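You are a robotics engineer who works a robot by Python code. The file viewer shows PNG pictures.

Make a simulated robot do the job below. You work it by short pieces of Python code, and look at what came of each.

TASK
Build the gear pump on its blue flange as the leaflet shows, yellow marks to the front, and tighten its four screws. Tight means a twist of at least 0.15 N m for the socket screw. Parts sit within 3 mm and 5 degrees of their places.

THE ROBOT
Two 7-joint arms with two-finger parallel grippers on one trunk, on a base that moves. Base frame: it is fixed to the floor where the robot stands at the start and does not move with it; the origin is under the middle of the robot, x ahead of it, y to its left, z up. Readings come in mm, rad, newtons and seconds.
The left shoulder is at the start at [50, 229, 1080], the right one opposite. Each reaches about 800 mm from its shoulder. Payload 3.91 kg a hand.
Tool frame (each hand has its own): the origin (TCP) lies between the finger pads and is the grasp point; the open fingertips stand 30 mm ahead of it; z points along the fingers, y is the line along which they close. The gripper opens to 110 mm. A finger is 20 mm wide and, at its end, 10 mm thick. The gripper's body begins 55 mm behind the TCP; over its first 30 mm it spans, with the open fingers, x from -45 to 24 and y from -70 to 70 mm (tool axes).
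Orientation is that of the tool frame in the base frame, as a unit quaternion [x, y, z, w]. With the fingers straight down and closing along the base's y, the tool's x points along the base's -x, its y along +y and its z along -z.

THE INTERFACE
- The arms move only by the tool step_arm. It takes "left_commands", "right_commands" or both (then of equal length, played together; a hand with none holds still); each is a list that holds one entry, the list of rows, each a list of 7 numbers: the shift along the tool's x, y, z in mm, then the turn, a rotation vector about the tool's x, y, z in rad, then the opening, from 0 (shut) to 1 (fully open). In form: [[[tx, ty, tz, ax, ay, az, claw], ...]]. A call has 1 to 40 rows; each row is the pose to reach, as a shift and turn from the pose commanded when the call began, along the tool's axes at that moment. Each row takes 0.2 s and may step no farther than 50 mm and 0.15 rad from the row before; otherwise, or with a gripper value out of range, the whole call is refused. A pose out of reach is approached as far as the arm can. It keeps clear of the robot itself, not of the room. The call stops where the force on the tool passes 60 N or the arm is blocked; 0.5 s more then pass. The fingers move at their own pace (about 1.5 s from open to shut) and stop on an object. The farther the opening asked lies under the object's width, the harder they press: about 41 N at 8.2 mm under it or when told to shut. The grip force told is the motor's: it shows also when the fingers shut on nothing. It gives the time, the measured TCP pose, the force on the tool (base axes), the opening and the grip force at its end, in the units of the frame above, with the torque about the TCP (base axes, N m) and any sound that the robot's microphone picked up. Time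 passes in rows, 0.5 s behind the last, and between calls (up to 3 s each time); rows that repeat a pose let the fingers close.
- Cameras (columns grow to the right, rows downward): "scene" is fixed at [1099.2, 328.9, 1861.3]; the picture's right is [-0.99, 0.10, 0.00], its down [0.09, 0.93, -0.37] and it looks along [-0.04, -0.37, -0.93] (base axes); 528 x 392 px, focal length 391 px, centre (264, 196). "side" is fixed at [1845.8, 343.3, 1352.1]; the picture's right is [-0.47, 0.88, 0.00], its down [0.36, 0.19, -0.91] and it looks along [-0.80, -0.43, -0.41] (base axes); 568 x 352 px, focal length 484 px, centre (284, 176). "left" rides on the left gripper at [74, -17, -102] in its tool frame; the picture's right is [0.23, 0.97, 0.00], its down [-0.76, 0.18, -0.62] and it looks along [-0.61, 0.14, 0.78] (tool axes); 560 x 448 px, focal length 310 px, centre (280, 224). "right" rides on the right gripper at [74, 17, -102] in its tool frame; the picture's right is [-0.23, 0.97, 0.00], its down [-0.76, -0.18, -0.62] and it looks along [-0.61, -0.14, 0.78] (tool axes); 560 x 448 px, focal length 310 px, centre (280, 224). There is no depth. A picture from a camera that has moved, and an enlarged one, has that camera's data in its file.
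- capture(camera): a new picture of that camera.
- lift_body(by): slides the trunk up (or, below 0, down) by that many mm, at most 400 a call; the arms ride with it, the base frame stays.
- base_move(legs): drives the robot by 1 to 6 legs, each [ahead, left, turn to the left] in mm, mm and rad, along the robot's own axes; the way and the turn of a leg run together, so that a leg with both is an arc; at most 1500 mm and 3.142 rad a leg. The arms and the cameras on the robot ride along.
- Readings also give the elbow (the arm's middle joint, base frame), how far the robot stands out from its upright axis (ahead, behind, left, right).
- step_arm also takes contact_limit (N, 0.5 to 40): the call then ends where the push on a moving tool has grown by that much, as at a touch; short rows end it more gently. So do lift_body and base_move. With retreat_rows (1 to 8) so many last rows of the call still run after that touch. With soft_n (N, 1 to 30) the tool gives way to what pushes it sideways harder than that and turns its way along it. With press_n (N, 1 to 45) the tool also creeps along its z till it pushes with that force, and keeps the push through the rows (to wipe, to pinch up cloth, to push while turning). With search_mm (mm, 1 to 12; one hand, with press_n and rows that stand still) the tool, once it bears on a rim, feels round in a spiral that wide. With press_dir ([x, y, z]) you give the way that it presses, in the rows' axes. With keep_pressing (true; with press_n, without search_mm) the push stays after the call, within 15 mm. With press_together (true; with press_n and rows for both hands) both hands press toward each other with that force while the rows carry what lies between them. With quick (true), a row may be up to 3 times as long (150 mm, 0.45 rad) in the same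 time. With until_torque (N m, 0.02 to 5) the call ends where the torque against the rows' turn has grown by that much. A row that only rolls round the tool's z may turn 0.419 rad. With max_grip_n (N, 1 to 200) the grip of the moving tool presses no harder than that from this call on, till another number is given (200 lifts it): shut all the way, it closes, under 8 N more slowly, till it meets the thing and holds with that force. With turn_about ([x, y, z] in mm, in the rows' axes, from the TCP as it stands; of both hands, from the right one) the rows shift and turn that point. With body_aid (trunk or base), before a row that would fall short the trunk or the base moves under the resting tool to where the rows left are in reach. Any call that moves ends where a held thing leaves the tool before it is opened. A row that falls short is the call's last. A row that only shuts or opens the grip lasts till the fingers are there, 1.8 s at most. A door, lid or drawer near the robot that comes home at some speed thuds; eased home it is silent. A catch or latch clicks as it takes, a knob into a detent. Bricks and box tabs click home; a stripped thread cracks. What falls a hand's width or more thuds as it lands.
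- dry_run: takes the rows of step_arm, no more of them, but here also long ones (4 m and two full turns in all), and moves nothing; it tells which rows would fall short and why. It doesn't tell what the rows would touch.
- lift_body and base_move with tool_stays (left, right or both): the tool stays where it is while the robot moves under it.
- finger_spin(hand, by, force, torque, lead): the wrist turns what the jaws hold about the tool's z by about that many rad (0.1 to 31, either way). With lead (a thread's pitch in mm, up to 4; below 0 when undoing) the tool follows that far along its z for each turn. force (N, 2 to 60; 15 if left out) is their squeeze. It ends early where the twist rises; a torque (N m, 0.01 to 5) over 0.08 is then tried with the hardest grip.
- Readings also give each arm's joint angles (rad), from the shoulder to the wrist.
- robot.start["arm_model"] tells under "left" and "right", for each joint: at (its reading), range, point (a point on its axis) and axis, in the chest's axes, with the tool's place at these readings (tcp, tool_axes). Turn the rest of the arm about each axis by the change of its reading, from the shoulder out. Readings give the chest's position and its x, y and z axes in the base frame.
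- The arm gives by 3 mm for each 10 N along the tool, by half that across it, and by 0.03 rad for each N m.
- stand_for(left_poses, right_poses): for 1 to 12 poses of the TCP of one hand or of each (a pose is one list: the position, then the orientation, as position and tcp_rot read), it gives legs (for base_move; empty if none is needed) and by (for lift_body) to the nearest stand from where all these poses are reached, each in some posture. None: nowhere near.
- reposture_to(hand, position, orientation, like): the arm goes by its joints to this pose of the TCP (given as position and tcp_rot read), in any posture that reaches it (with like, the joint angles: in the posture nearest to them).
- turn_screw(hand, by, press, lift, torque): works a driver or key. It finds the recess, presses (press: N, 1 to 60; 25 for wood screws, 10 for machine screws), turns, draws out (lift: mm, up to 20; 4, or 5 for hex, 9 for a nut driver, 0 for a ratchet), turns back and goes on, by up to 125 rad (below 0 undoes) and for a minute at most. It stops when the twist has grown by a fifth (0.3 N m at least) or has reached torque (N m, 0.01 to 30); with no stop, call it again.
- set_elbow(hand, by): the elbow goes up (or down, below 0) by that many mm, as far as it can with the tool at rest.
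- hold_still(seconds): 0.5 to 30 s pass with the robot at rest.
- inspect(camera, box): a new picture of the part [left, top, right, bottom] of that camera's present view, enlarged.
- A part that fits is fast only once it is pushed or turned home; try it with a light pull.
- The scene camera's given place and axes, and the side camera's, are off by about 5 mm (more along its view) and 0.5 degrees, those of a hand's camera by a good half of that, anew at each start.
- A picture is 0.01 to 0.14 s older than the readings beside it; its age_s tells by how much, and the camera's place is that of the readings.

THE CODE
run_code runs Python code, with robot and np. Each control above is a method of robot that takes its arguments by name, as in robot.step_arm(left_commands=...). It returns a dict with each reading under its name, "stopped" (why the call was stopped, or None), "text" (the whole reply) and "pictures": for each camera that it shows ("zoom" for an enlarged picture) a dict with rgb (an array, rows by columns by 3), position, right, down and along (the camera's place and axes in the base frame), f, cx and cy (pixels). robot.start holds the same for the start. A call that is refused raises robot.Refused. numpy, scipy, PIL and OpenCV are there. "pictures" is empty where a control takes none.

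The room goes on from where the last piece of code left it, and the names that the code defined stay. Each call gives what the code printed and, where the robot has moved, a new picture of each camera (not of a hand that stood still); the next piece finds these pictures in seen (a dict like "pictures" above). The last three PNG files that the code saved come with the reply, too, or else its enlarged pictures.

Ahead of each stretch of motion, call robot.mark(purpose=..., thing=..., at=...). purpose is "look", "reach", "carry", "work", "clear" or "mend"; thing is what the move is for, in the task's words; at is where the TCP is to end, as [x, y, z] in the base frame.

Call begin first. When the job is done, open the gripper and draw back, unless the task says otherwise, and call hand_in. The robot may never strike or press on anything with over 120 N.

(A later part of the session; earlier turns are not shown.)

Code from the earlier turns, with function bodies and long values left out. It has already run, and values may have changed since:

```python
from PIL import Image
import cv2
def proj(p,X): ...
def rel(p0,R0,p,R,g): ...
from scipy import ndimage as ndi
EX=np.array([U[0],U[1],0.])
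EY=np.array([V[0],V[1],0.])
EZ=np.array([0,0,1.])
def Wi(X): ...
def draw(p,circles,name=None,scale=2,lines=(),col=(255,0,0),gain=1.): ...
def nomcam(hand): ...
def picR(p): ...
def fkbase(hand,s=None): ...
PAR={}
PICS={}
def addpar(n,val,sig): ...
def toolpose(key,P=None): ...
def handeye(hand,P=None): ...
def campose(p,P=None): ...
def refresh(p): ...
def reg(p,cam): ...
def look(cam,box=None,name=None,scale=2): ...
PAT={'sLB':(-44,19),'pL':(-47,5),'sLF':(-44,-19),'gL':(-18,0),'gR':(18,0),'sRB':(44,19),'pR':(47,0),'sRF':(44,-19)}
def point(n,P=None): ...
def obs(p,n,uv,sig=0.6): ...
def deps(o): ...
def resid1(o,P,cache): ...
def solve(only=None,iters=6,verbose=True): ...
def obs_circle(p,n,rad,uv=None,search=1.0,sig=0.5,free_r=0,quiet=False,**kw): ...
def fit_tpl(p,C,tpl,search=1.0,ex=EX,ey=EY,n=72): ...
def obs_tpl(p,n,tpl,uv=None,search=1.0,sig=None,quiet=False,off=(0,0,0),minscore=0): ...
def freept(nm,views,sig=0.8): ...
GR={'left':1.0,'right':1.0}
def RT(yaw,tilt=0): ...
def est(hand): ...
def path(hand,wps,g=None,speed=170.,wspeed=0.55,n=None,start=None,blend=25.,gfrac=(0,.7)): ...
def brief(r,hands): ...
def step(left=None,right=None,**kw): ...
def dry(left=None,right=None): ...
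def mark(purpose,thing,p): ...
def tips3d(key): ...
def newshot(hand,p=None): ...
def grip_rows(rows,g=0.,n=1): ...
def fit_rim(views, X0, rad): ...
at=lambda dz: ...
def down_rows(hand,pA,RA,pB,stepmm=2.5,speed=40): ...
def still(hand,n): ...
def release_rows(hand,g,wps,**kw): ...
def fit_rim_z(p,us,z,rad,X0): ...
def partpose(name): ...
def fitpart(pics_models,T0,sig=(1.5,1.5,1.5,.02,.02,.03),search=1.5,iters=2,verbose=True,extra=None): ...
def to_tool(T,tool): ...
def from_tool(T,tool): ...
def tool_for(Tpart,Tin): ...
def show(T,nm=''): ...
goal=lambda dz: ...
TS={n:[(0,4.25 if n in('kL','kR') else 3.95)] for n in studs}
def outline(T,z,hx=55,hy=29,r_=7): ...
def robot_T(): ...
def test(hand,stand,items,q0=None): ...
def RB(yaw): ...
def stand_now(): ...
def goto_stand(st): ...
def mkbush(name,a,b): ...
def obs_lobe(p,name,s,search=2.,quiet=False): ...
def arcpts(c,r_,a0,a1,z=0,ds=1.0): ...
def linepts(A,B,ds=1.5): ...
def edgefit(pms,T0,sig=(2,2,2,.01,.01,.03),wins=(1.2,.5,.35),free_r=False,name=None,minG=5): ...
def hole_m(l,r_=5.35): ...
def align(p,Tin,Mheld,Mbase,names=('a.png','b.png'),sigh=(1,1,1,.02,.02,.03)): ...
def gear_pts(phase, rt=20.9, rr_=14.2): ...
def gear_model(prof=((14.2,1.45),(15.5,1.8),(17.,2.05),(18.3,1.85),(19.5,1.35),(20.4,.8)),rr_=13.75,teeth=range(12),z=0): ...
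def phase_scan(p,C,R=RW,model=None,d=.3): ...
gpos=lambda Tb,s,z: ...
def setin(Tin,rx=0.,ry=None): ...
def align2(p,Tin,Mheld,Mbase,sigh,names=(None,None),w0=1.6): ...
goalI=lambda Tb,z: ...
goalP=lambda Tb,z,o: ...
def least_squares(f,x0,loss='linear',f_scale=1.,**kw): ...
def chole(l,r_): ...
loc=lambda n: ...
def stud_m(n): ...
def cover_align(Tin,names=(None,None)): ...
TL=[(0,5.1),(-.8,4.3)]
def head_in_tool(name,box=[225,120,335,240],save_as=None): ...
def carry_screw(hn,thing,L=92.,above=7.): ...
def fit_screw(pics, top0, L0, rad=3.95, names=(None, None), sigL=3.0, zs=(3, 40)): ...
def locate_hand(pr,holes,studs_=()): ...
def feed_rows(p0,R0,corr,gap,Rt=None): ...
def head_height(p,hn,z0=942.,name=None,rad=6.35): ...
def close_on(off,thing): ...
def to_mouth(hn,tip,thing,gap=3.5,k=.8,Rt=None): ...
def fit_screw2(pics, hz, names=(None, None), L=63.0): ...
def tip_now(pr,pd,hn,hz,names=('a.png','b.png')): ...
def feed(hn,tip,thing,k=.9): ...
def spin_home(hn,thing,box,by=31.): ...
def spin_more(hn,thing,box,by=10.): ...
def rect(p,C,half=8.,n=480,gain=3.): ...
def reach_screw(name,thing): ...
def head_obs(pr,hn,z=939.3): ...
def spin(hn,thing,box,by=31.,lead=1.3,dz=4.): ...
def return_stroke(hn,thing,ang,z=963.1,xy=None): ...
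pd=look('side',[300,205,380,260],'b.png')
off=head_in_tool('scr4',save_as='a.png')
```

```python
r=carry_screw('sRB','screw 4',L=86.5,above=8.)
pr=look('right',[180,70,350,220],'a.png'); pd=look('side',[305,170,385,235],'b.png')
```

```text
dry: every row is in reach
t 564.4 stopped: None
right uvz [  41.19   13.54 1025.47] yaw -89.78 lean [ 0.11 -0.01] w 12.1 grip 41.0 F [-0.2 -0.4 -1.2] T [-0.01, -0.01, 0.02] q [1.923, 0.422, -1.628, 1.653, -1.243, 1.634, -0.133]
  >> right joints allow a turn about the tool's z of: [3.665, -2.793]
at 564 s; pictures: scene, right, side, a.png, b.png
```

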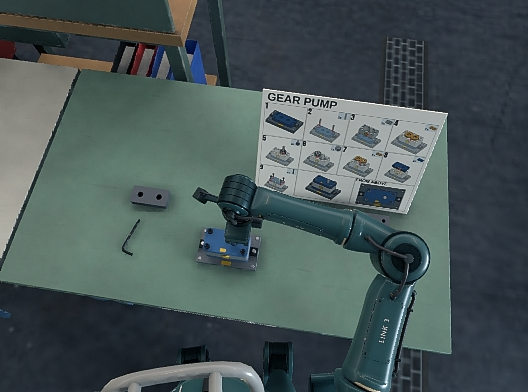

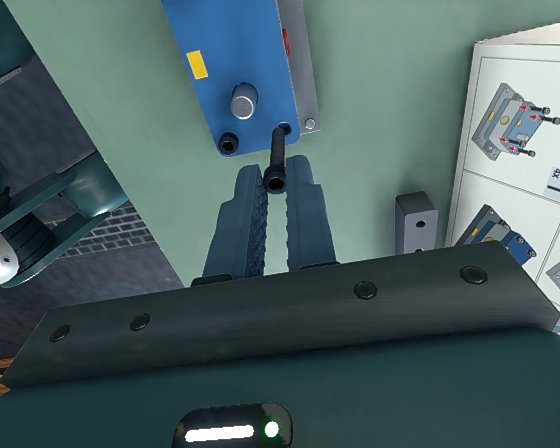

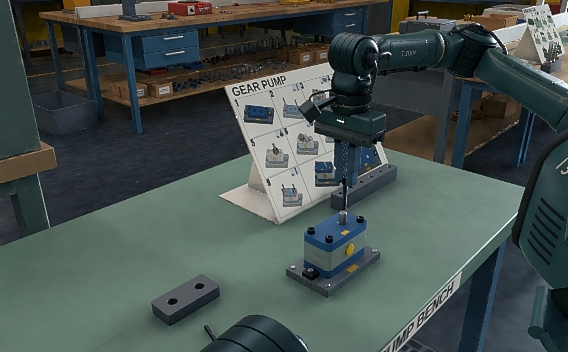

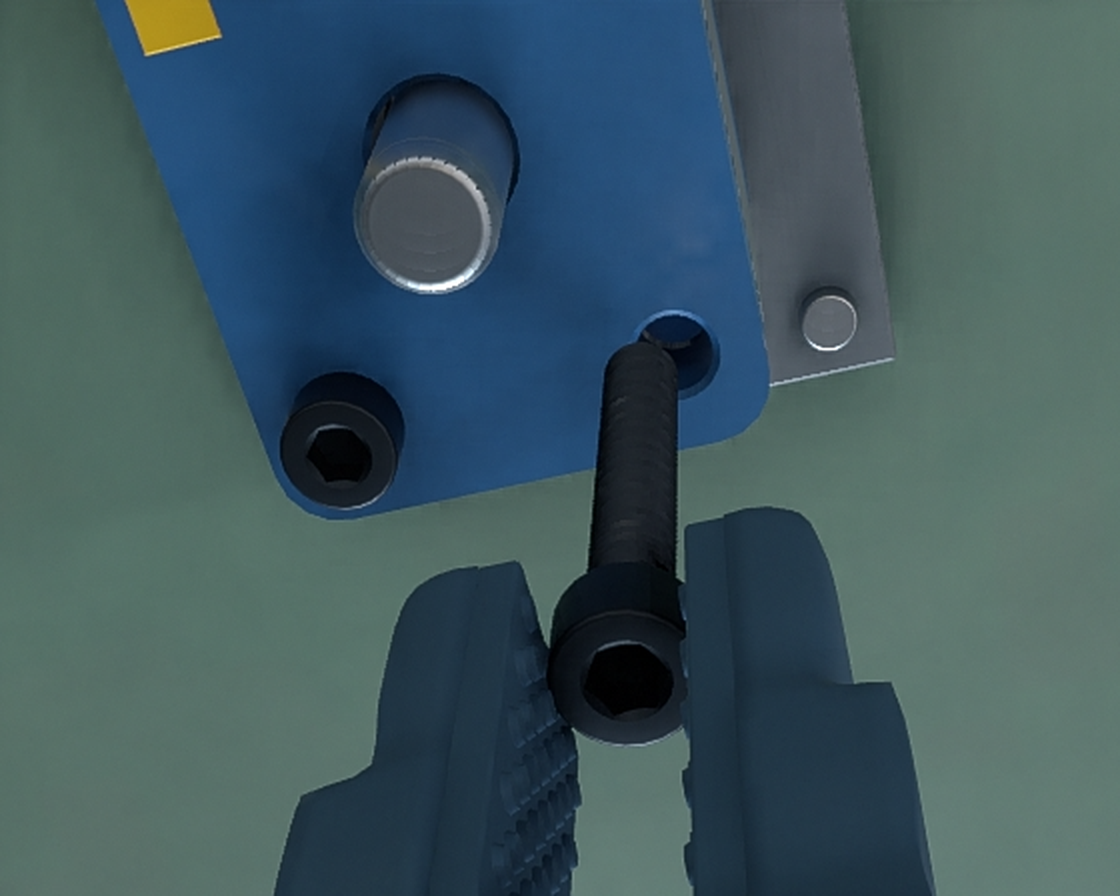

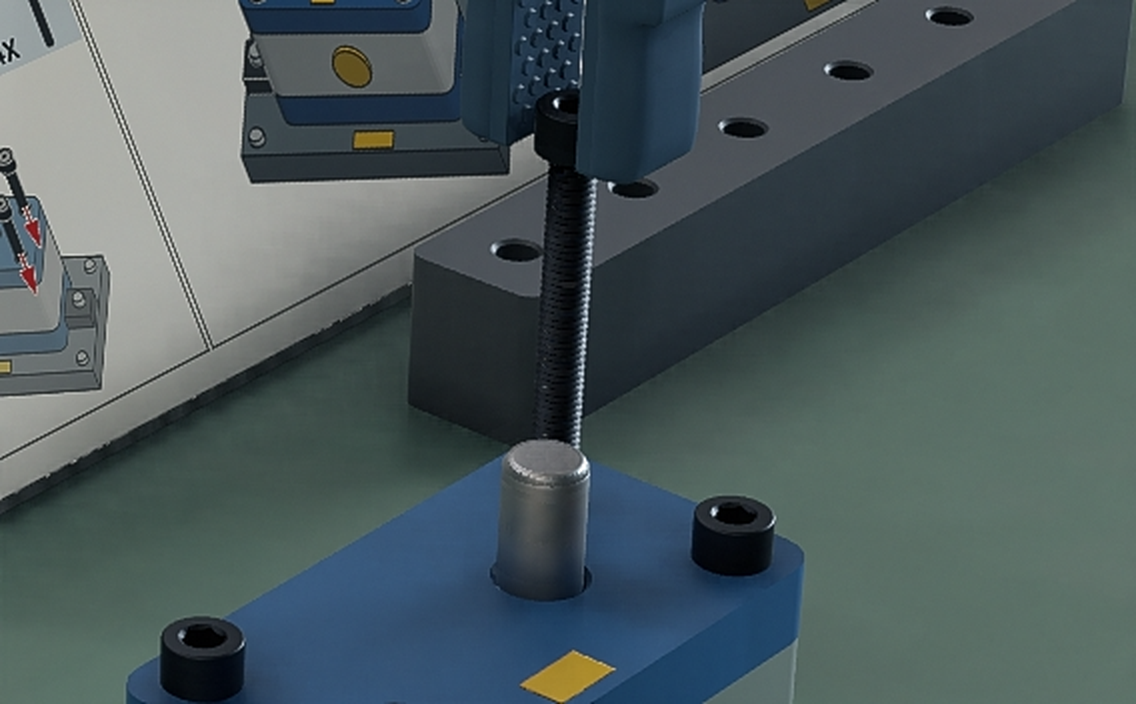

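```python
print([k for k in PAR if isinstance(k,str) and k.startswith('k')], list(TS))
def fit_screw3(pics,top0,names=(None,None),L=63.,zmin=14):
    p,R=est('right'); rad=3.88; RH=6.4
    def geom(x,pic):
        sh=np.zeros(3) if pic['cam']=='right' else x[5:8]
        top=p+R.apply(x[:3])+sh; tip=p+R.apply([x[0]+x[3],x[1]+x[4],x[2]+L])+sh; ax=(top-tip)/np.linalg.norm(top-tip)
        c=pic['position']-tip; c-=ax*(c@ax); c/=np.linalg.norm(c); s=np.cross(ax,c); s*=np.sign(s@pic['right']); P=[];N=[];Tn=[]
        def arc(C,r,a0,a1):
            for a in np.radians(np.arange(a0,a1+1,5)):
                n=c*np.cos(a)+s*np.sin(a); P.append(C+n*r);N.append(n);Tn.append(np.cross(ax,n))
        def line(sg_,r,z0,z1,dz=1.):
            for z in np.arange(z0,z1,dz): P.append(tip+ax*z+sg_*s*r);N.append(sg_*s);Tn.append(ax)
        if pic['cam']=='right':
            line(1,rad,3,44);line(-1,rad,3,44);arc(tip,rad-.6,-45,45);arc(top-ax*.2,RH,140,215);arc(top-ax*7.8,RH,-70,-35)
        else:
            line(-1,rad,zmin,50);line(-1,RH,56,62,.4);arc(top-ax*7.8,RH,-85,-45);arc(top-ax*.2,RH,-175,-100)
        return np.array(P),np.array(N),np.array(Tn),tip,top
    x0=np.array([*top0,0,0,0,0,0.]); x=x0.copy(); sg=np.array([1.,.2,1.,.8,.8,.35,.35,.5])
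    for w in(1.3,.8,.5):
        ob=[]
        for pic in pics:
            P,N,Tn=geom(x,pic)[:3]; u0=proj(pic,P); tg=proj(pic,P+.1*Tn)-u0; tg/=np.linalg.norm(tg,axis=1)[:,None]; nn=np.c_[tg[:,1],-tg[:,0]]
            nn*=np.sign(((proj(pic,P+.1*N)-u0)*nn).sum(1))[:,None]; mm=np.linalg.norm(P[0]-pic['position'])/pic['f']
            s=np.linspace(-w,w,61)/mm; im=np.log(np.array(pic['rgb']).astype(float).sum(-1)+20)
            S=lambda o:ndi.map_coordinates(im,[u0[:,1,None]+(s+o)*nn[:,1,None]-.5,u0[:,0,None]+(s+o)*nn[:,0,None]-.5],order=1,mode='nearest')
            g=S(.8)-S(-.8); j=g.argmax(1); ok=(g.max(1)>.1)&(j>0)&(j<60); ob.append((pic,ok,u0+s[j][:,None]*nn,nn,mm))
        f=lambda x:np.concatenate([((proj(pic,geom(x,pic)[0])-u)*nn).sum(1)[ok]*mm/.3 for pic,ok,u,nn,mm in ob]+[(x-x0)/sg])
        x=least_squares(f,x,loss='cauchy',f_scale=1.).x
    for pic,nm in zip(pics,names):
        if nm:
            im=draw(pic,[],gain=1.5)
            for u in proj(pic,geom(x,pic)[0])*2-.5: cv2.circle(im,(int(u[0]*16),int(u[1]*16)),16,(255,0,0),-1,cv2.LINE_AA,4)
            Image.fromarray(im).save(nm)
    print('head in tool',x[:3].round(2),'tip-head',x[3:5].round(2),'side shift',np.array([x[5:8]@e for e in(EX,EY,EZ)]).round(2),'hand',Wi(p).round(2),'n',[int(o[1].sum()) for o in ob])
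    return [geom(x,pic)[3] for pic in pics],x
hRF=point(('part','lid',PAT['sRF']))
def loc4(pr):
    obs_tpl(pr,('part','lid',PAT['sRB']),TL,search=2,quiet=1)
    obs_tpl(pr,('part','lid',(*PAT['sRF'],7.8)),[(0,6.35)],search=2,quiet=1)
    if 'kRB' in TS: obs_tpl(pr,('free','kRB'),TS['kRB'],search=2,quiet=1)
    solve(only=[pr['shot']])
loc4(pr)
t,x=fit_screw3([pr,pd],[1.,0.1,23.5],('a.png','b.png')); h=point(('part','lid',PAT['sRB']))
print([(Wi(a)-Wi(h)).round(2) for a in t]); tip=(t[0]+t[1])/2
```

```text
['kLB', 'kLF', 'kRF', 'kL', 'kR'] ['kLB', 'kLF', 'kRF', 'kL', 'kR']
n 2 rms 0.94 worst [('right', ('lid', (44, -19, 7.8)), np.float64(1.0)), ('right', ('lid', (44, 19)), np.float64(0.9))]
head in tool [ 0.9   0.11 23.42] tip-head [0.04 0.83] side shift [ 0.13 -0.24 -0.08] hand [  41.42   13.16 1025.62] n [119, 75]
[array([-2.03, -3.19,  7.69]), array([-1.9 , -3.43,  7.61])]
at 564 s; pictures: a.png, b.png
```

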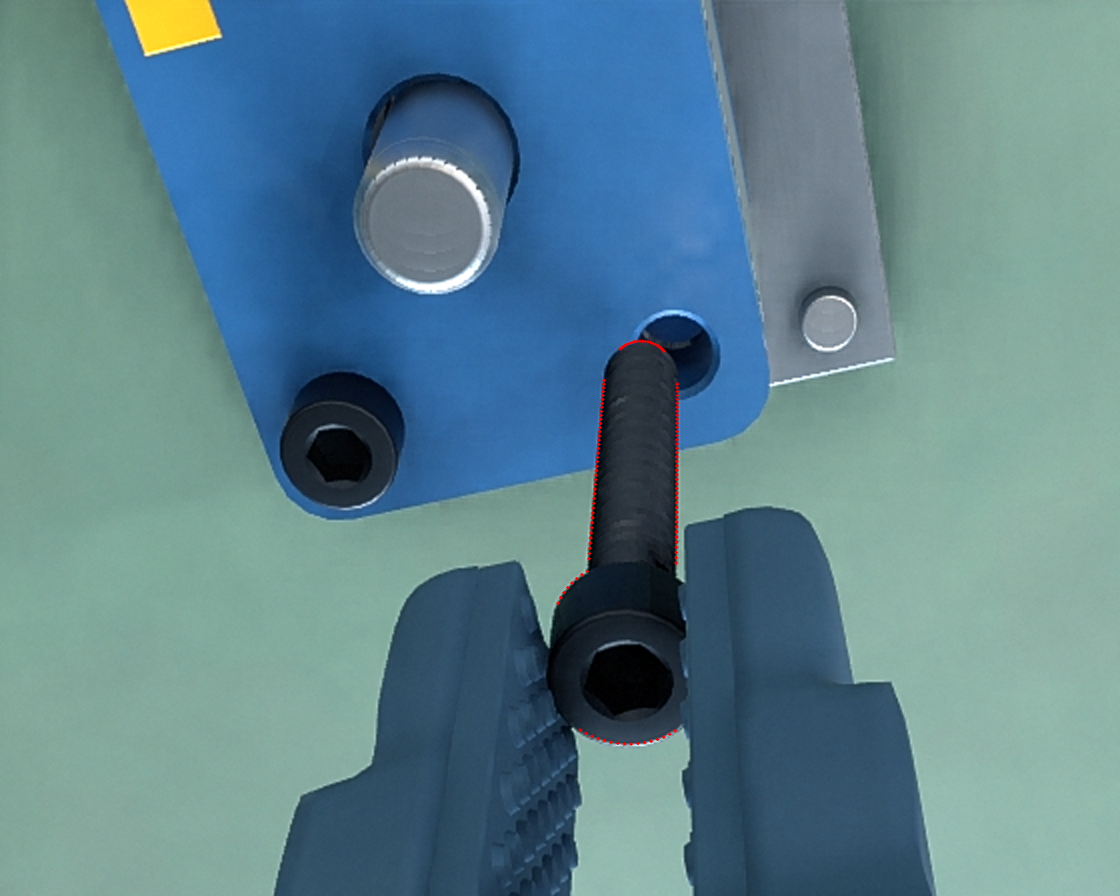

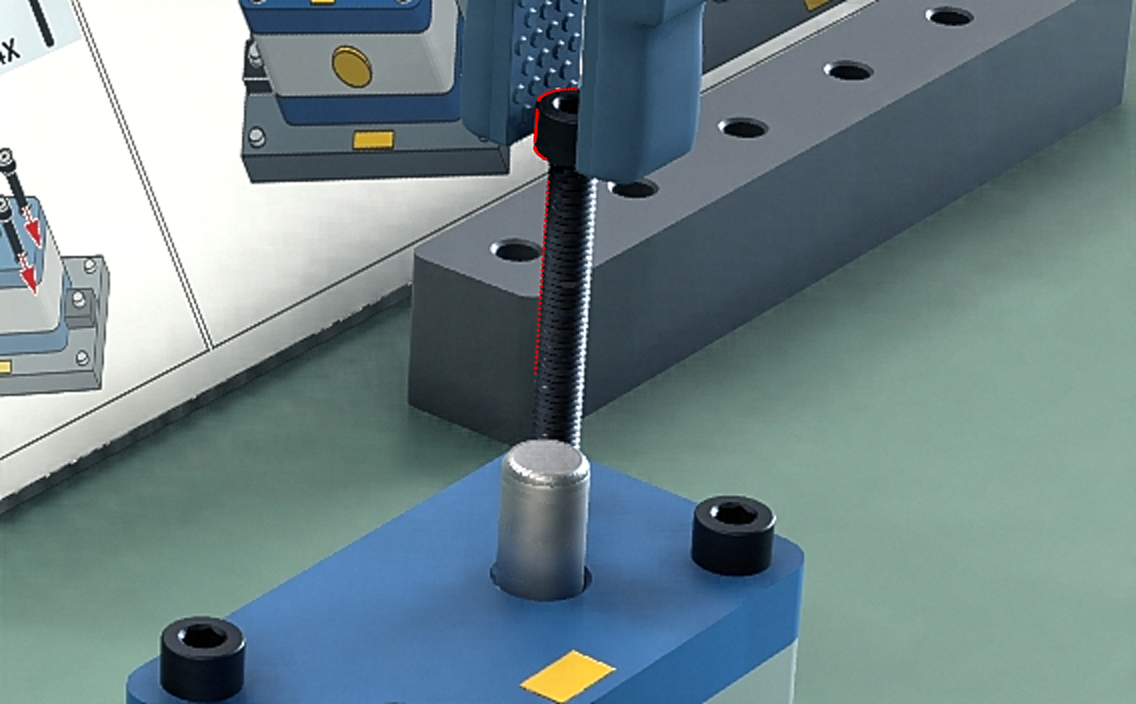

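```python
r=to_mouth('sRB',tip,'screw 4',gap=3.8,k=.8)
pr=look('right',[180,70,350,220]); pd=look('side',[305,170,385,235]); loc4(pr)
t,x=fit_screw3([pr,pd],x[:3],('a.png','b.png'),zmin=18); print([(Wi(a)-Wi(h)).round(2) for a in t]); tip=(t[0]+t[1])/2
```

```text
t 565.4 stopped: None
right uvz [  42.69   16.18 1020.96] yaw -89.78 lean [ 0.2  -0.03] w 12.1 grip 40.8 F [-0.1  0.1  0.5] T [0.0, 0.04, 0.04] q [1.915, 0.428, -1.634, 1.653, -1.253, 1.628, -0.141]
  >> right joints allow a turn about the tool's z of: [3.665, -2.793]
n 2 rms 0.79 worst [('right', ('lid', (44, -19, 7.8)), np.float64(0.8)), ('right', ('lid', (44, 19)), np.float64(0.7))]
head in tool [ 0.69  0.01 23.75] tip-head [-0.31  0.82] side shift [ 0.03 -0.03  0.04] hand [  43.19   16.32 1020.98] n [118, 68]
[array([ 0.44, -0.14,  2.72]), array([ 0.47, -0.17,  2.76])]
at 565 s; pictures: scene, right, side, a.png, b.png
```

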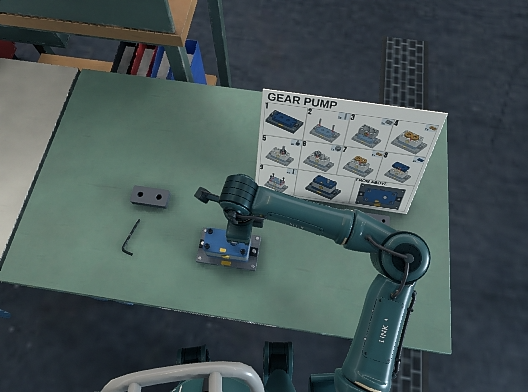

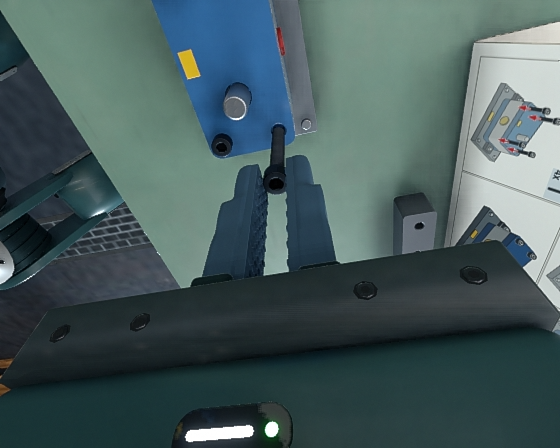

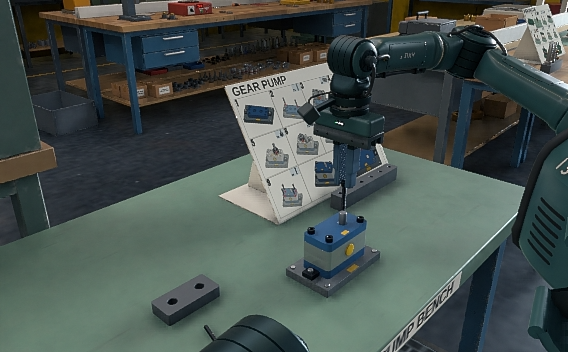

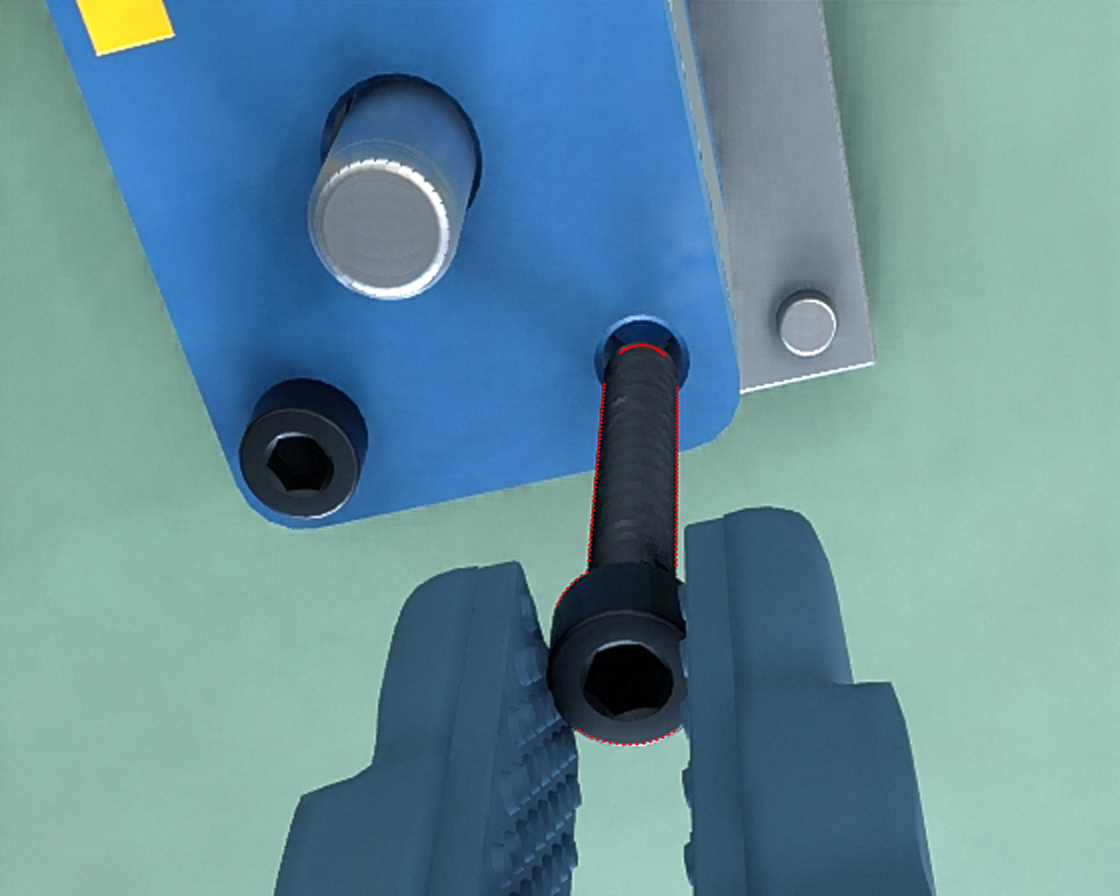

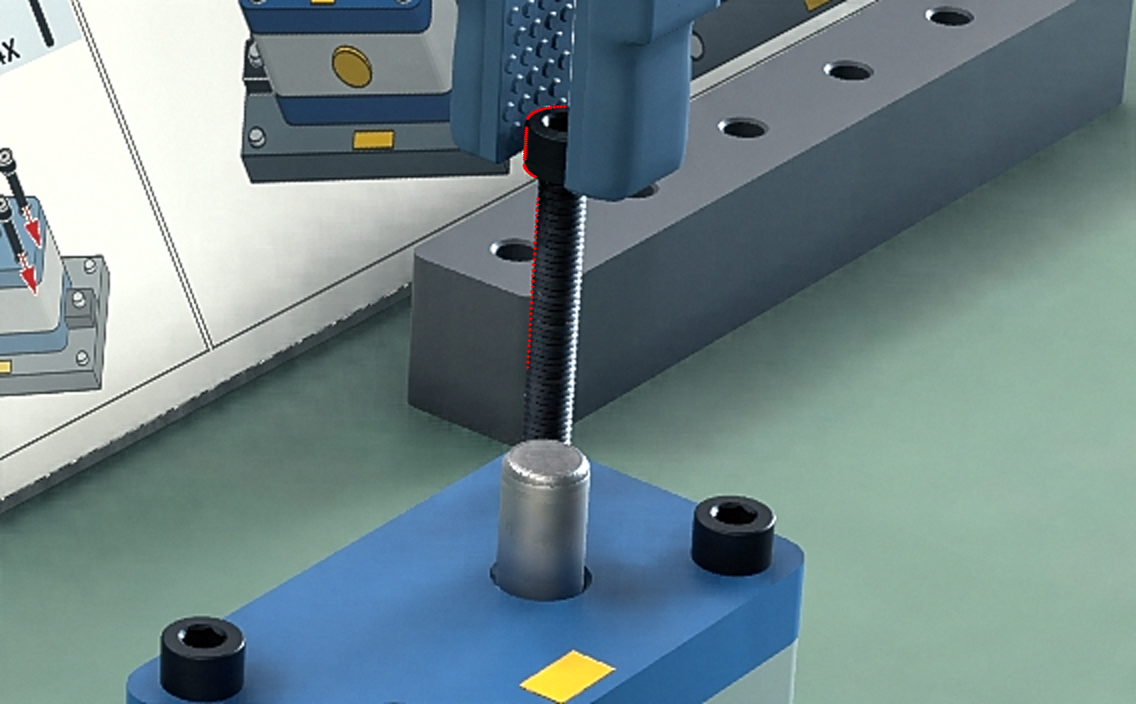

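```python
p0,R0=est('right'); gap=2.9; c0=-.25*EX+.15*EY; c1=-.25*EX+.85*EY
ds=[1.5,gap+1,gap+4]+list(np.linspace(gap+4,gap+47,10)[1:])+list(np.arange(gap+49,gap+55.1,1.5))
rr=[rel(p0,R0,p0+c0+(c1-c0)*np.clip((d-gap-3)/35,0,1)-[0,0,d],R0,0.) for d in ds]
if dry(right=rr):
    mark('carry','screw 4',p0+c1-[0,0,gap+50]); r=step(right=rr,contact_limit=6)
pr=look('right',[160,70,330,220],'a.png'); obs_tpl(pr,('part','lid',(*PAT['sRF'],7.8)),[(0,6.35)],search=2,quiet=1); solve(only=[pr['shot']])
p,R=est('right'); print(Wi(p+R.apply([0,0,24])),Wi(h))
```

```text
dry: every row is in reach
t 569.3 stopped: stopped in row 17 (right hand): the force on the tool changed by as much as was asked; the commanded pose now lies on the row's line, as far along as the tool got
right uvz [ 42.75  17.31 967.65] yaw -89.76 lean [ 0.19 -0.22] w 12.1 grip 40.9 F [ 0.7 -1.9  0.1] T [0.08, -0.02, 0.0] q [1.827, 0.436, -1.682, 1.696, -1.339, 1.545, -0.122]
  >> right joints allow a turn about the tool's z of: [3.491, -2.793]
  >> stopped in row 17 (right hand): the force on the tool changed by as much as was asked; the commanded pose now lies on the row's line, as far along as the tool got
n 1 rms 0.03 worst [('right', ('lid', (44, -19, 7.8)), np.float64(0.0))]
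[ 43.043  17.263 943.945] [ 42.641  17.245 931.504]
at 569 s; pictures: scene, right, side, a.png
```

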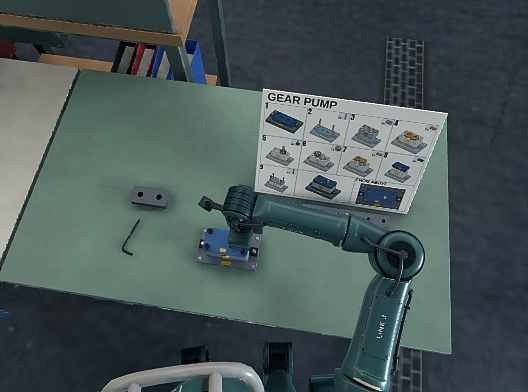

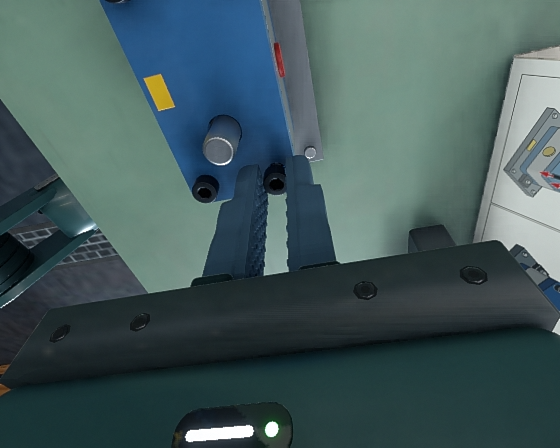

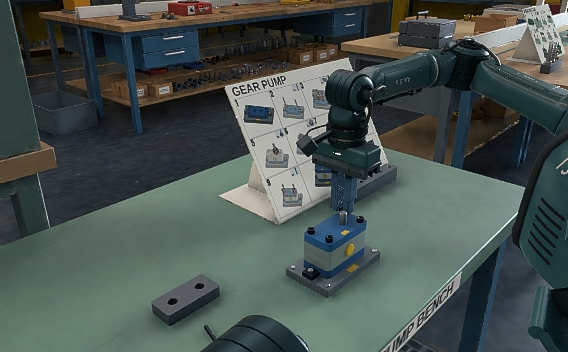

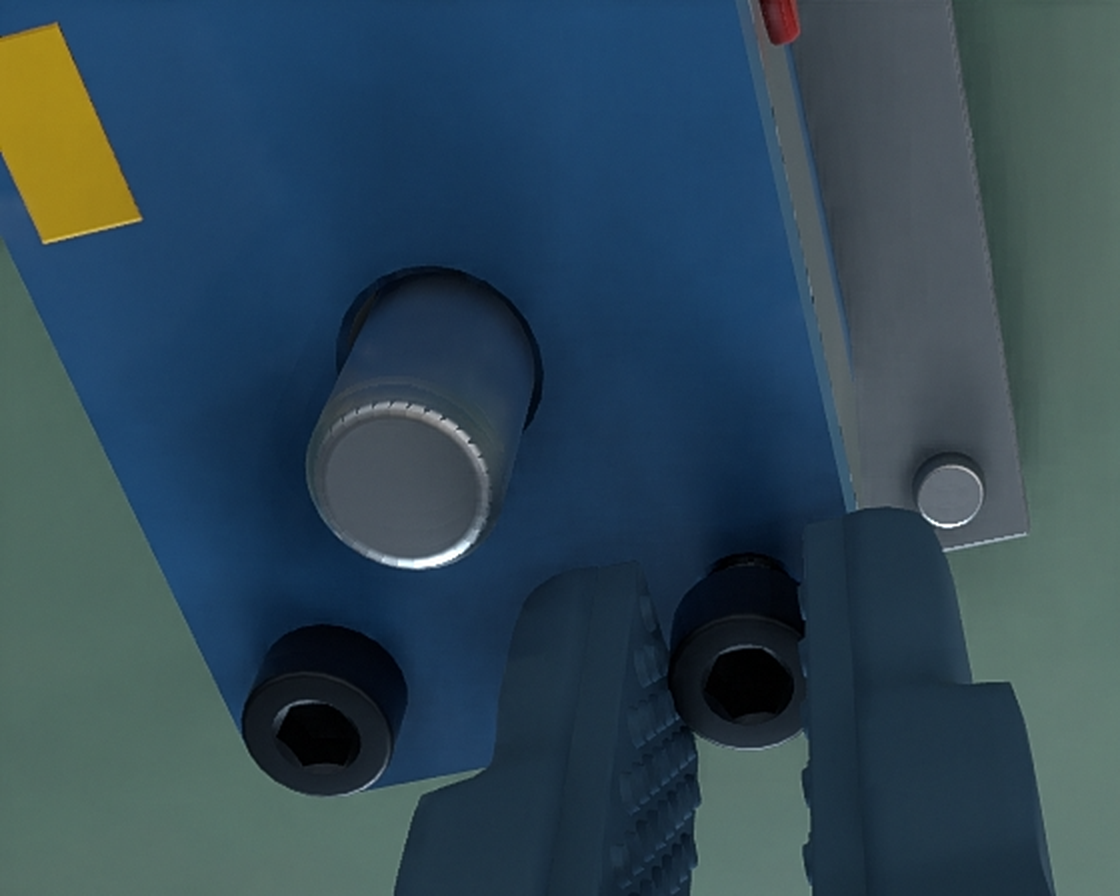

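```python
r=spin('sRB','screw 4',[310,190,370,240],lead=1.6,dz=4.)
def head4():
    pr=look('right',[160,90,390,270]); return pr
```

```text
t 633.5 stopped: None
right uvz [ 42.15  16.73 965.26] yaw 92.73 lean [-0.16  0.32] w 21.4 grip 0.0 F [ 0.  -0.5 -0.4] T [-0.01, 0.0, 0.01] q [1.609, 0.435, -1.417, 1.707, -1.518, 1.731, 3.012]
  >> left_mean force: [0.01, -0.07, -0.27]
  >> right_mean force: [0.17, -0.37, -0.15]
  >> fingers rolled: 21.991
  >> strokes: 8
side sRB head top z 939.16 side miss 2.08 score 0.56
at 634 s; pictures: scene, right, side, a.png, b.png
```

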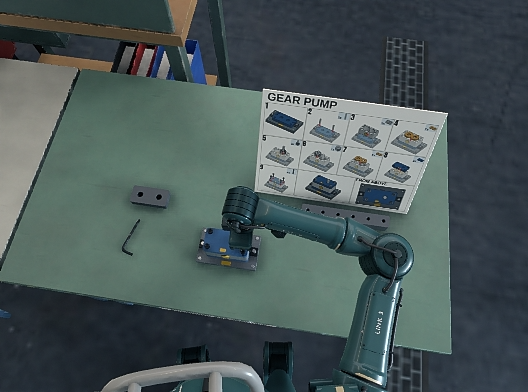

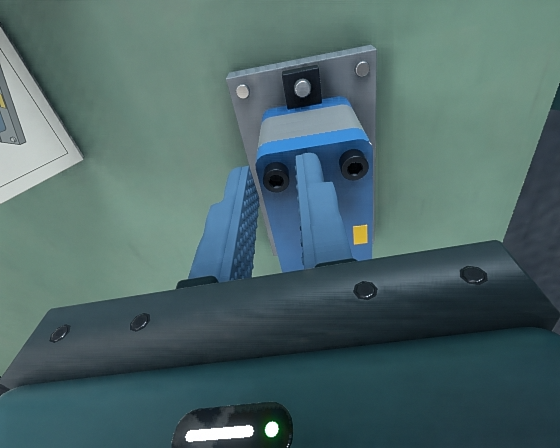

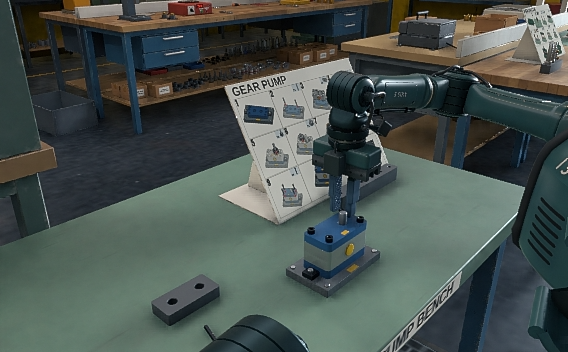

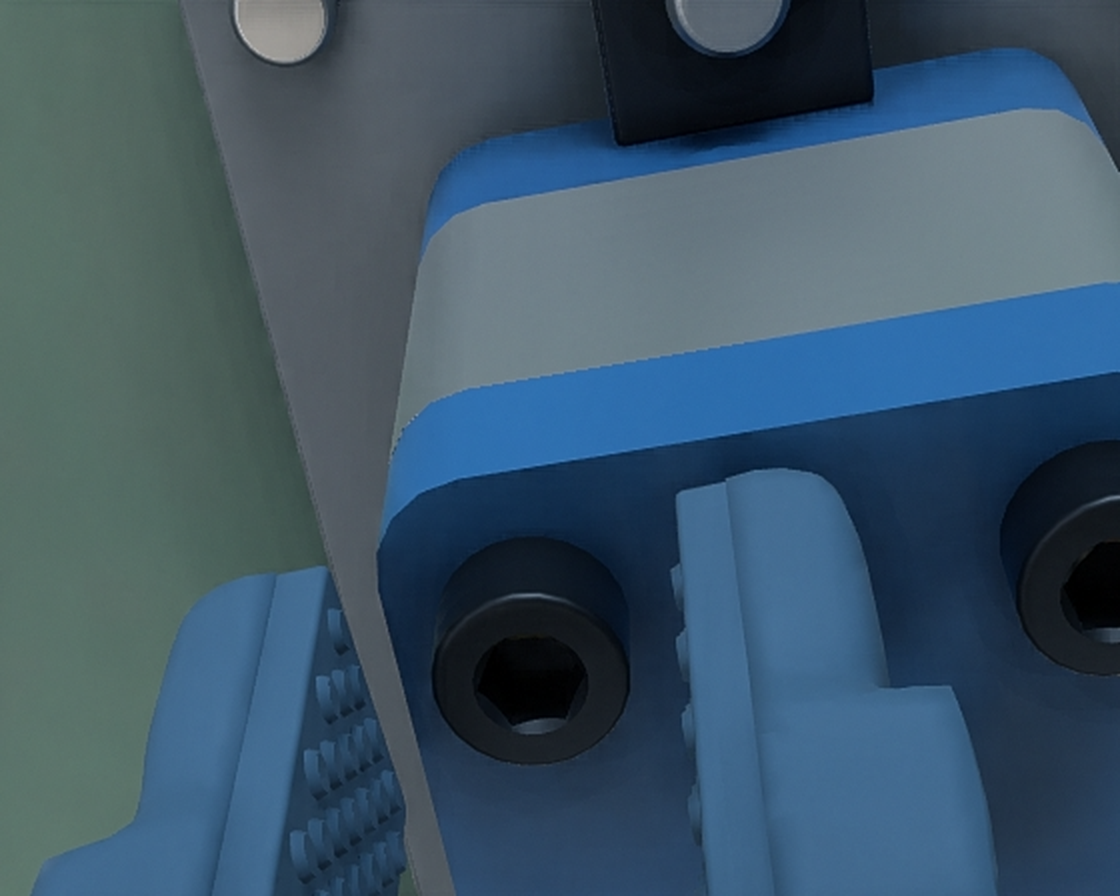

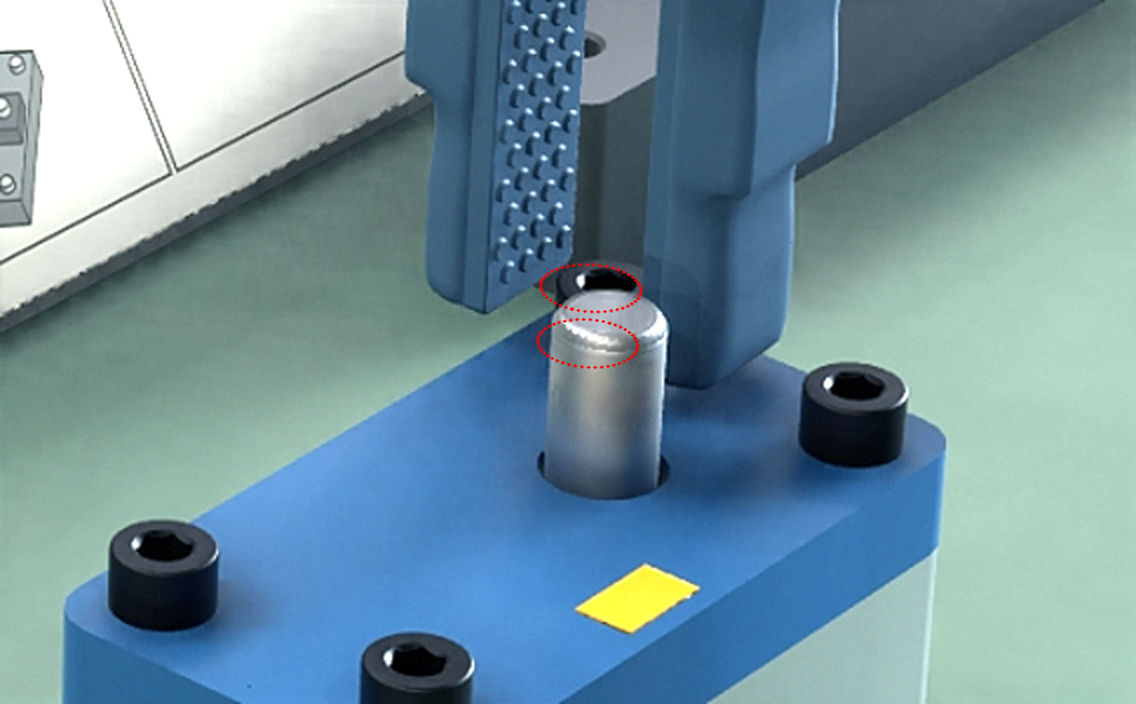

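```python
pr=look('right',[215,50,395,205])
for n in('kR','kRF'): obs_tpl(pr,('free',n),TS[n],search=2,quiet=1)
obs_tpl(pr,('part','lid',(*PAT['sRF'],7.8)),[(0,6.35)],search=2,quiet=1); solve(only=[pr['shot']])
p,R=est('right'); print(Wi(p),Wi(p+R.apply([0,0,26]))); head_height(pr,'sRB',940.); head_height(pr,'sRF',939.3)
r=return_stroke('sRB','screw 4',3.0,z=963.0)
pr=look('right',[160,70,330,220],'a.png'); obs_tpl(pr,('part','lid',(*PAT['sRF'],7.8)),[(0,6.35)],search=2,quiet=1); solve(only=[pr['shot']])
p,R=est('right'); print(Wi(p),Wi(p+R.apply([0,0,24])),Wi(h))
```

```text
n 3 rms 0.99 worst [('right', ('kR',), np.float64(1.4)), ('right', ('lid', (44, -19, 7.8)), np.float64(0.8)), ('right', ('kRF',), np.float64(0.6))]
[ 42.18   17.078 965.851] [ 42.121  17.245 939.852]
right sRB head top z 939.93 side miss 0.13 score 1.28
right sRF head top z 939.22 side miss 0.00 score 1.35
dry: every row is in reach
t 636.2 stopped: None
right uvz [ 42.94  17.28 961.73] yaw -95.36 lean [-0.13 -0.06] w 21.4 grip 0.0 F [-0.2 -0.3 -0.3] T [0.02, -0.01, 0.0] q [1.567, 0.433, -1.377, 1.705, -1.546, 1.759, 0.005]
  >> right joints allow a turn about the tool's z of: [2.967, -2.967]
n 1 rms 0.06 worst [('right', ('lid', (44, -19, 7.8)), np.float64(0.1))]
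[ 43.215  17.711 961.865] [ 43.153  17.681 937.866] [ 42.641  17.245 931.504]
at 636 s; pictures: scene, right, side, a.png
```

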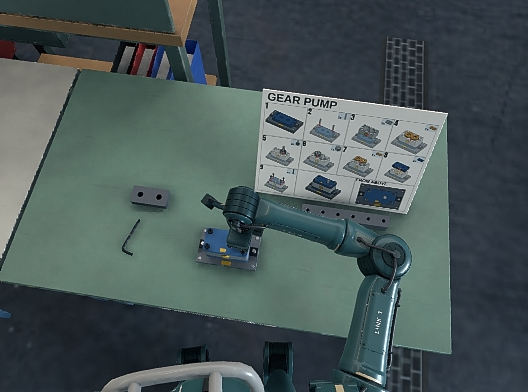

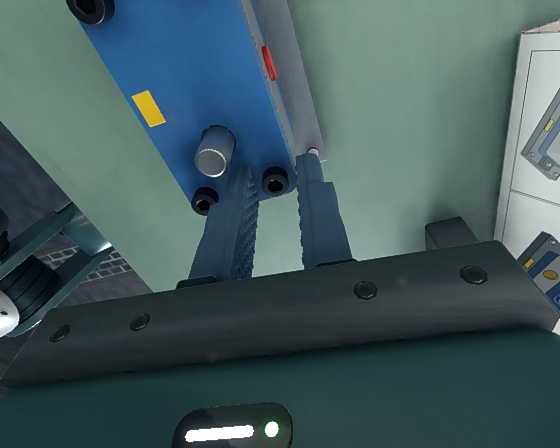

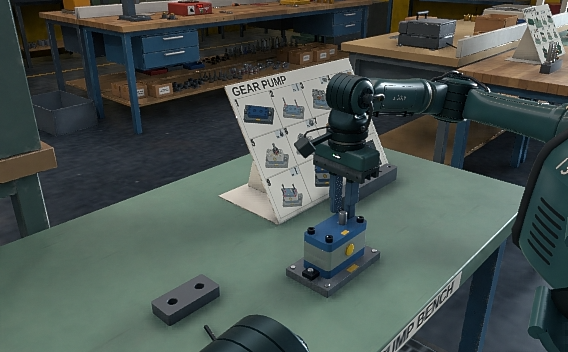

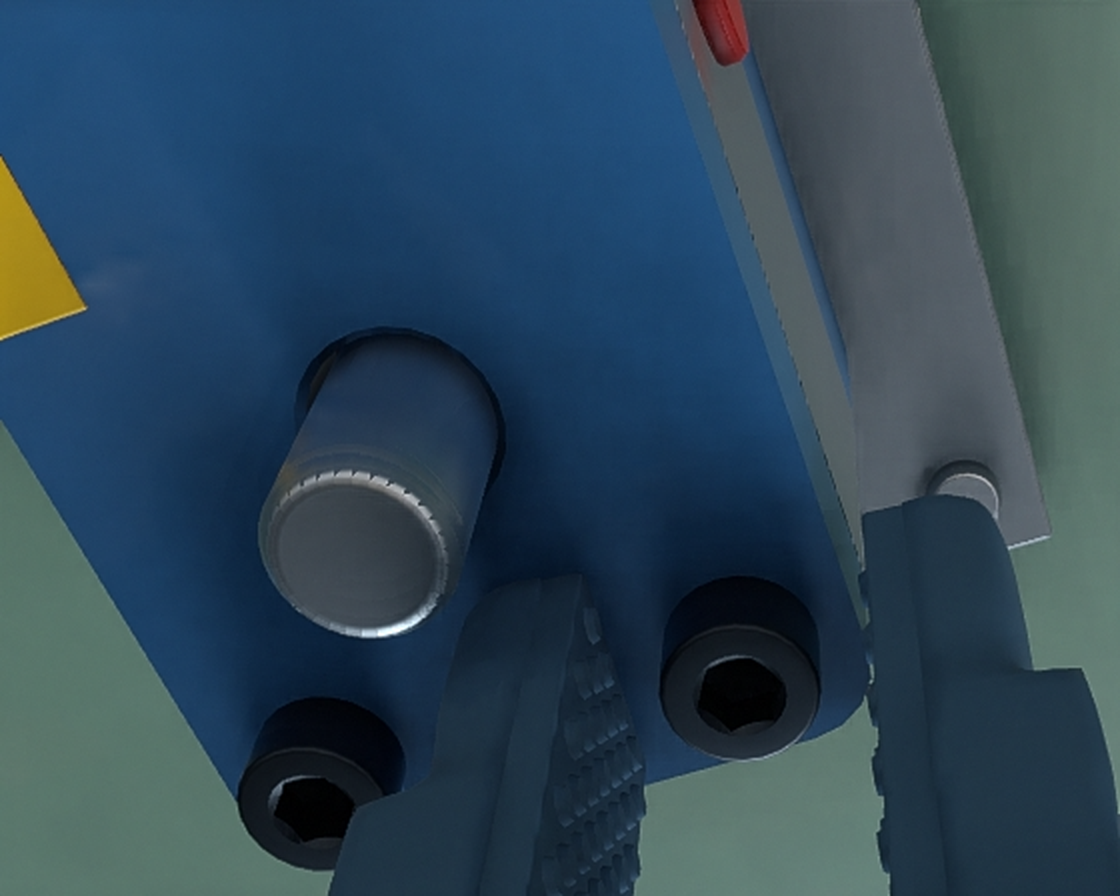

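```python
p0,R0=est('right'); tgt=p0+[0,0,1.1]-.3*EX-.3*EY
mark('work','screw 4',tgt); r=step(right=[rel(p0,R0,tgt,R0,GR['right']),rel(p0,R0,tgt,R0,0.)])
r=spin('sRB','screw 4',[310,190,370,240],by=9.,lead=1.0,dz=.5)
```

```text
t 636.8 stopped: None
right uvz [ 41.99  17.22 963.41] yaw -95.34 lean [-0.11 -0.04] w 12.2 grip 40.7 F [-0.6 -1.1 -0.2] T [-0.02, 0.02, 0.02] q [1.571, 0.429, -1.375, 1.703, -1.543, 1.763, 0.007]
  >> right joints allow a turn about the tool's z of: [2.967, -2.967]
t 670.6 stopped: it turns too hard, or the strokes slip, at about 0.18 N m
right uvz [ 42.73  17.26 963.36] yaw 164.25 lean [-0.24  0.43] w 21.3 grip 0.1 F [0.3 0.3 0.9] T [-0.04, -0.02, 0.02] q [1.552, 0.429, -1.351, 1.71, -1.566, 1.778, 1.763]
  >> left_mean force: [-0.08, -0.2, -0.17]
  >> right_mean force: [-0.11, 0.06, 0.03]
  >> fingers rolled: 4.206
  >> strokes: 5
  >> stopped: it turns too hard, or the strokes slip, at about 0.18 N m
side sRB head top z 937.93 side miss 0.24 score 0.57
at 671 s; pictures: scene, right, side, a.png, b.png
```

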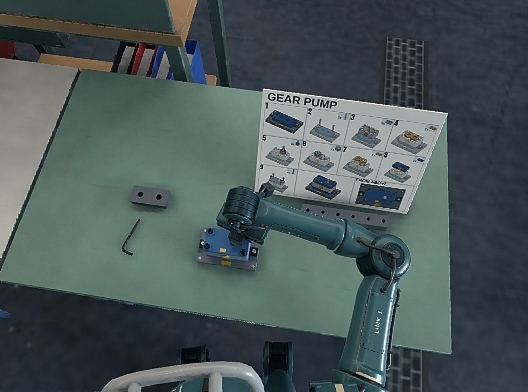

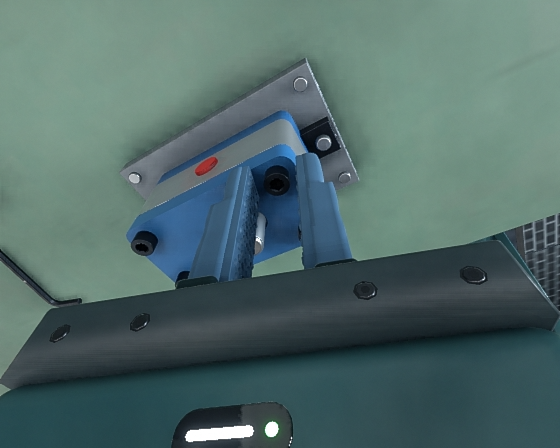

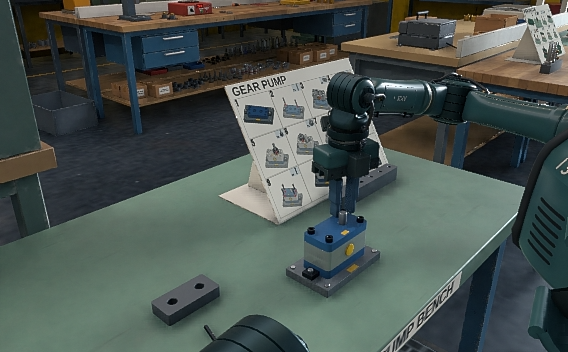

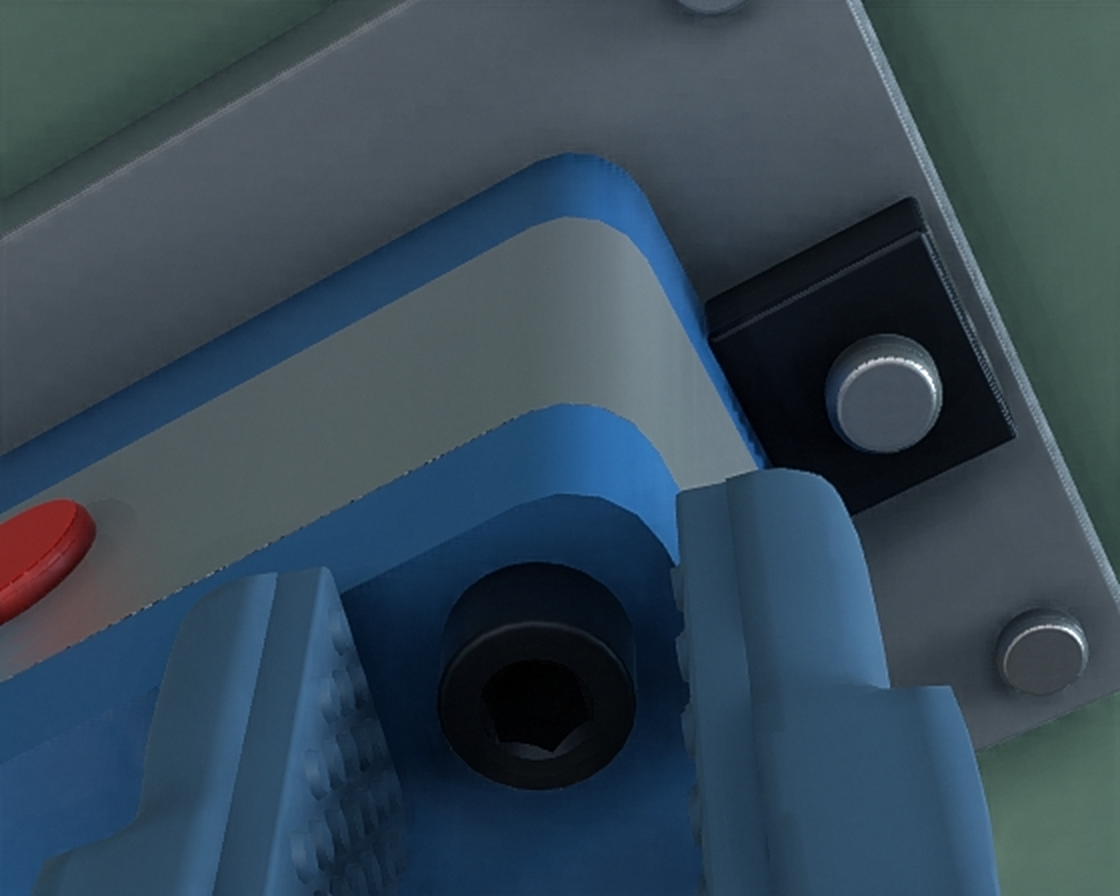

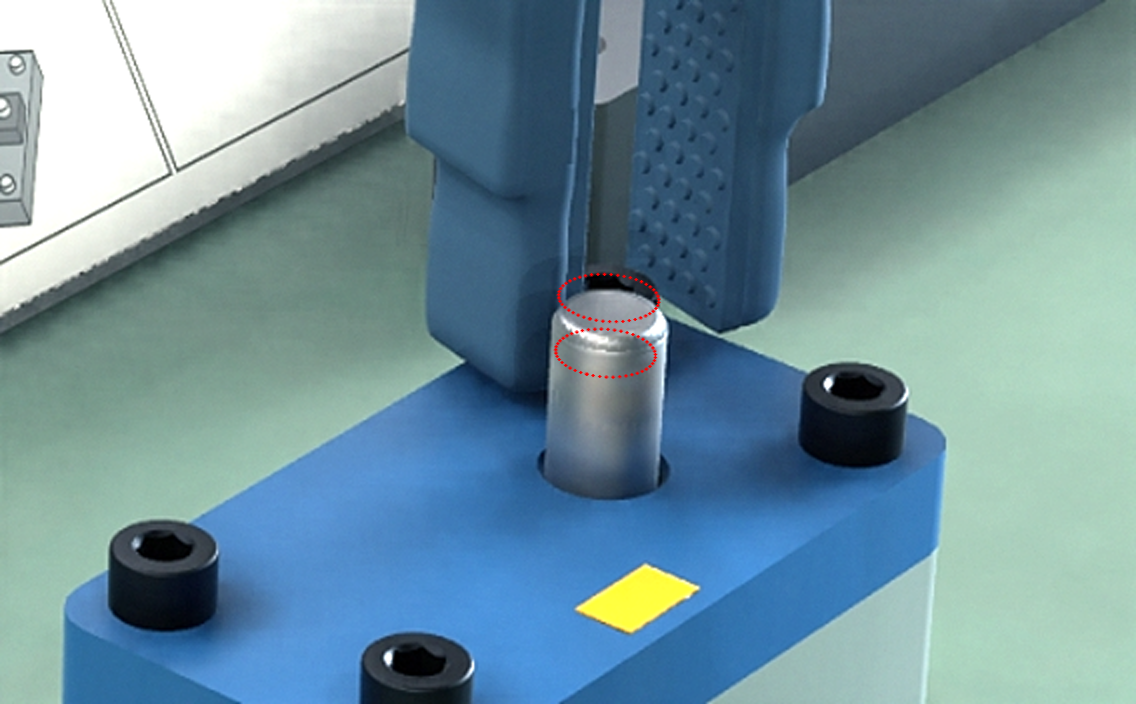

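```python
pr=look('right',[215,60,395,205])
for n in('kR','kRF'): obs_tpl(pr,('free',n),TS[n],search=2,quiet=1)
prL=look('right',[100,180,220,290]); obs_tpl(prL,('part','lid',(*PAT['sLB'],7.8)),[(0,6.35)],search=2,quiet=1)
solve(only=[pr['shot']]); head_height(pr,'sRB',939.5)
prB=look('right',[232,145,322,217])
ks=look('scene',[88,205,176,270],'a.png'); kd=look('side',[180,305,275,352],'b.png'); kr=look('right',[0,235,110,323],'c.png')
print(Wi(ks['position']),Wi(kd['position']),Wi(kr['position']))
print(type(PICS),len(PICS),list(PICS)[-5:])
```

```text
n 3 rms 1.52 worst [('right', ('kR',), np.float64(2.4)), ('right', ('kRF',), np.float64(0.9)), ('right', ('lid', (-44, 19, 7.8)), np.float64(0.6))]
right sRB head top z 938.88 side miss 0.04 score 1.16
[ 125.647 -233.457 1862.074] [-591.001 -425.054 1352.228] [  82.408   84.667 1069.684]
<class 'dict'> 196 [140232637683520, 140232636213440, 140232640445376, 140232636456320, 140232636464960]
at 671 s; pictures: a.png, b.png, c.png
```

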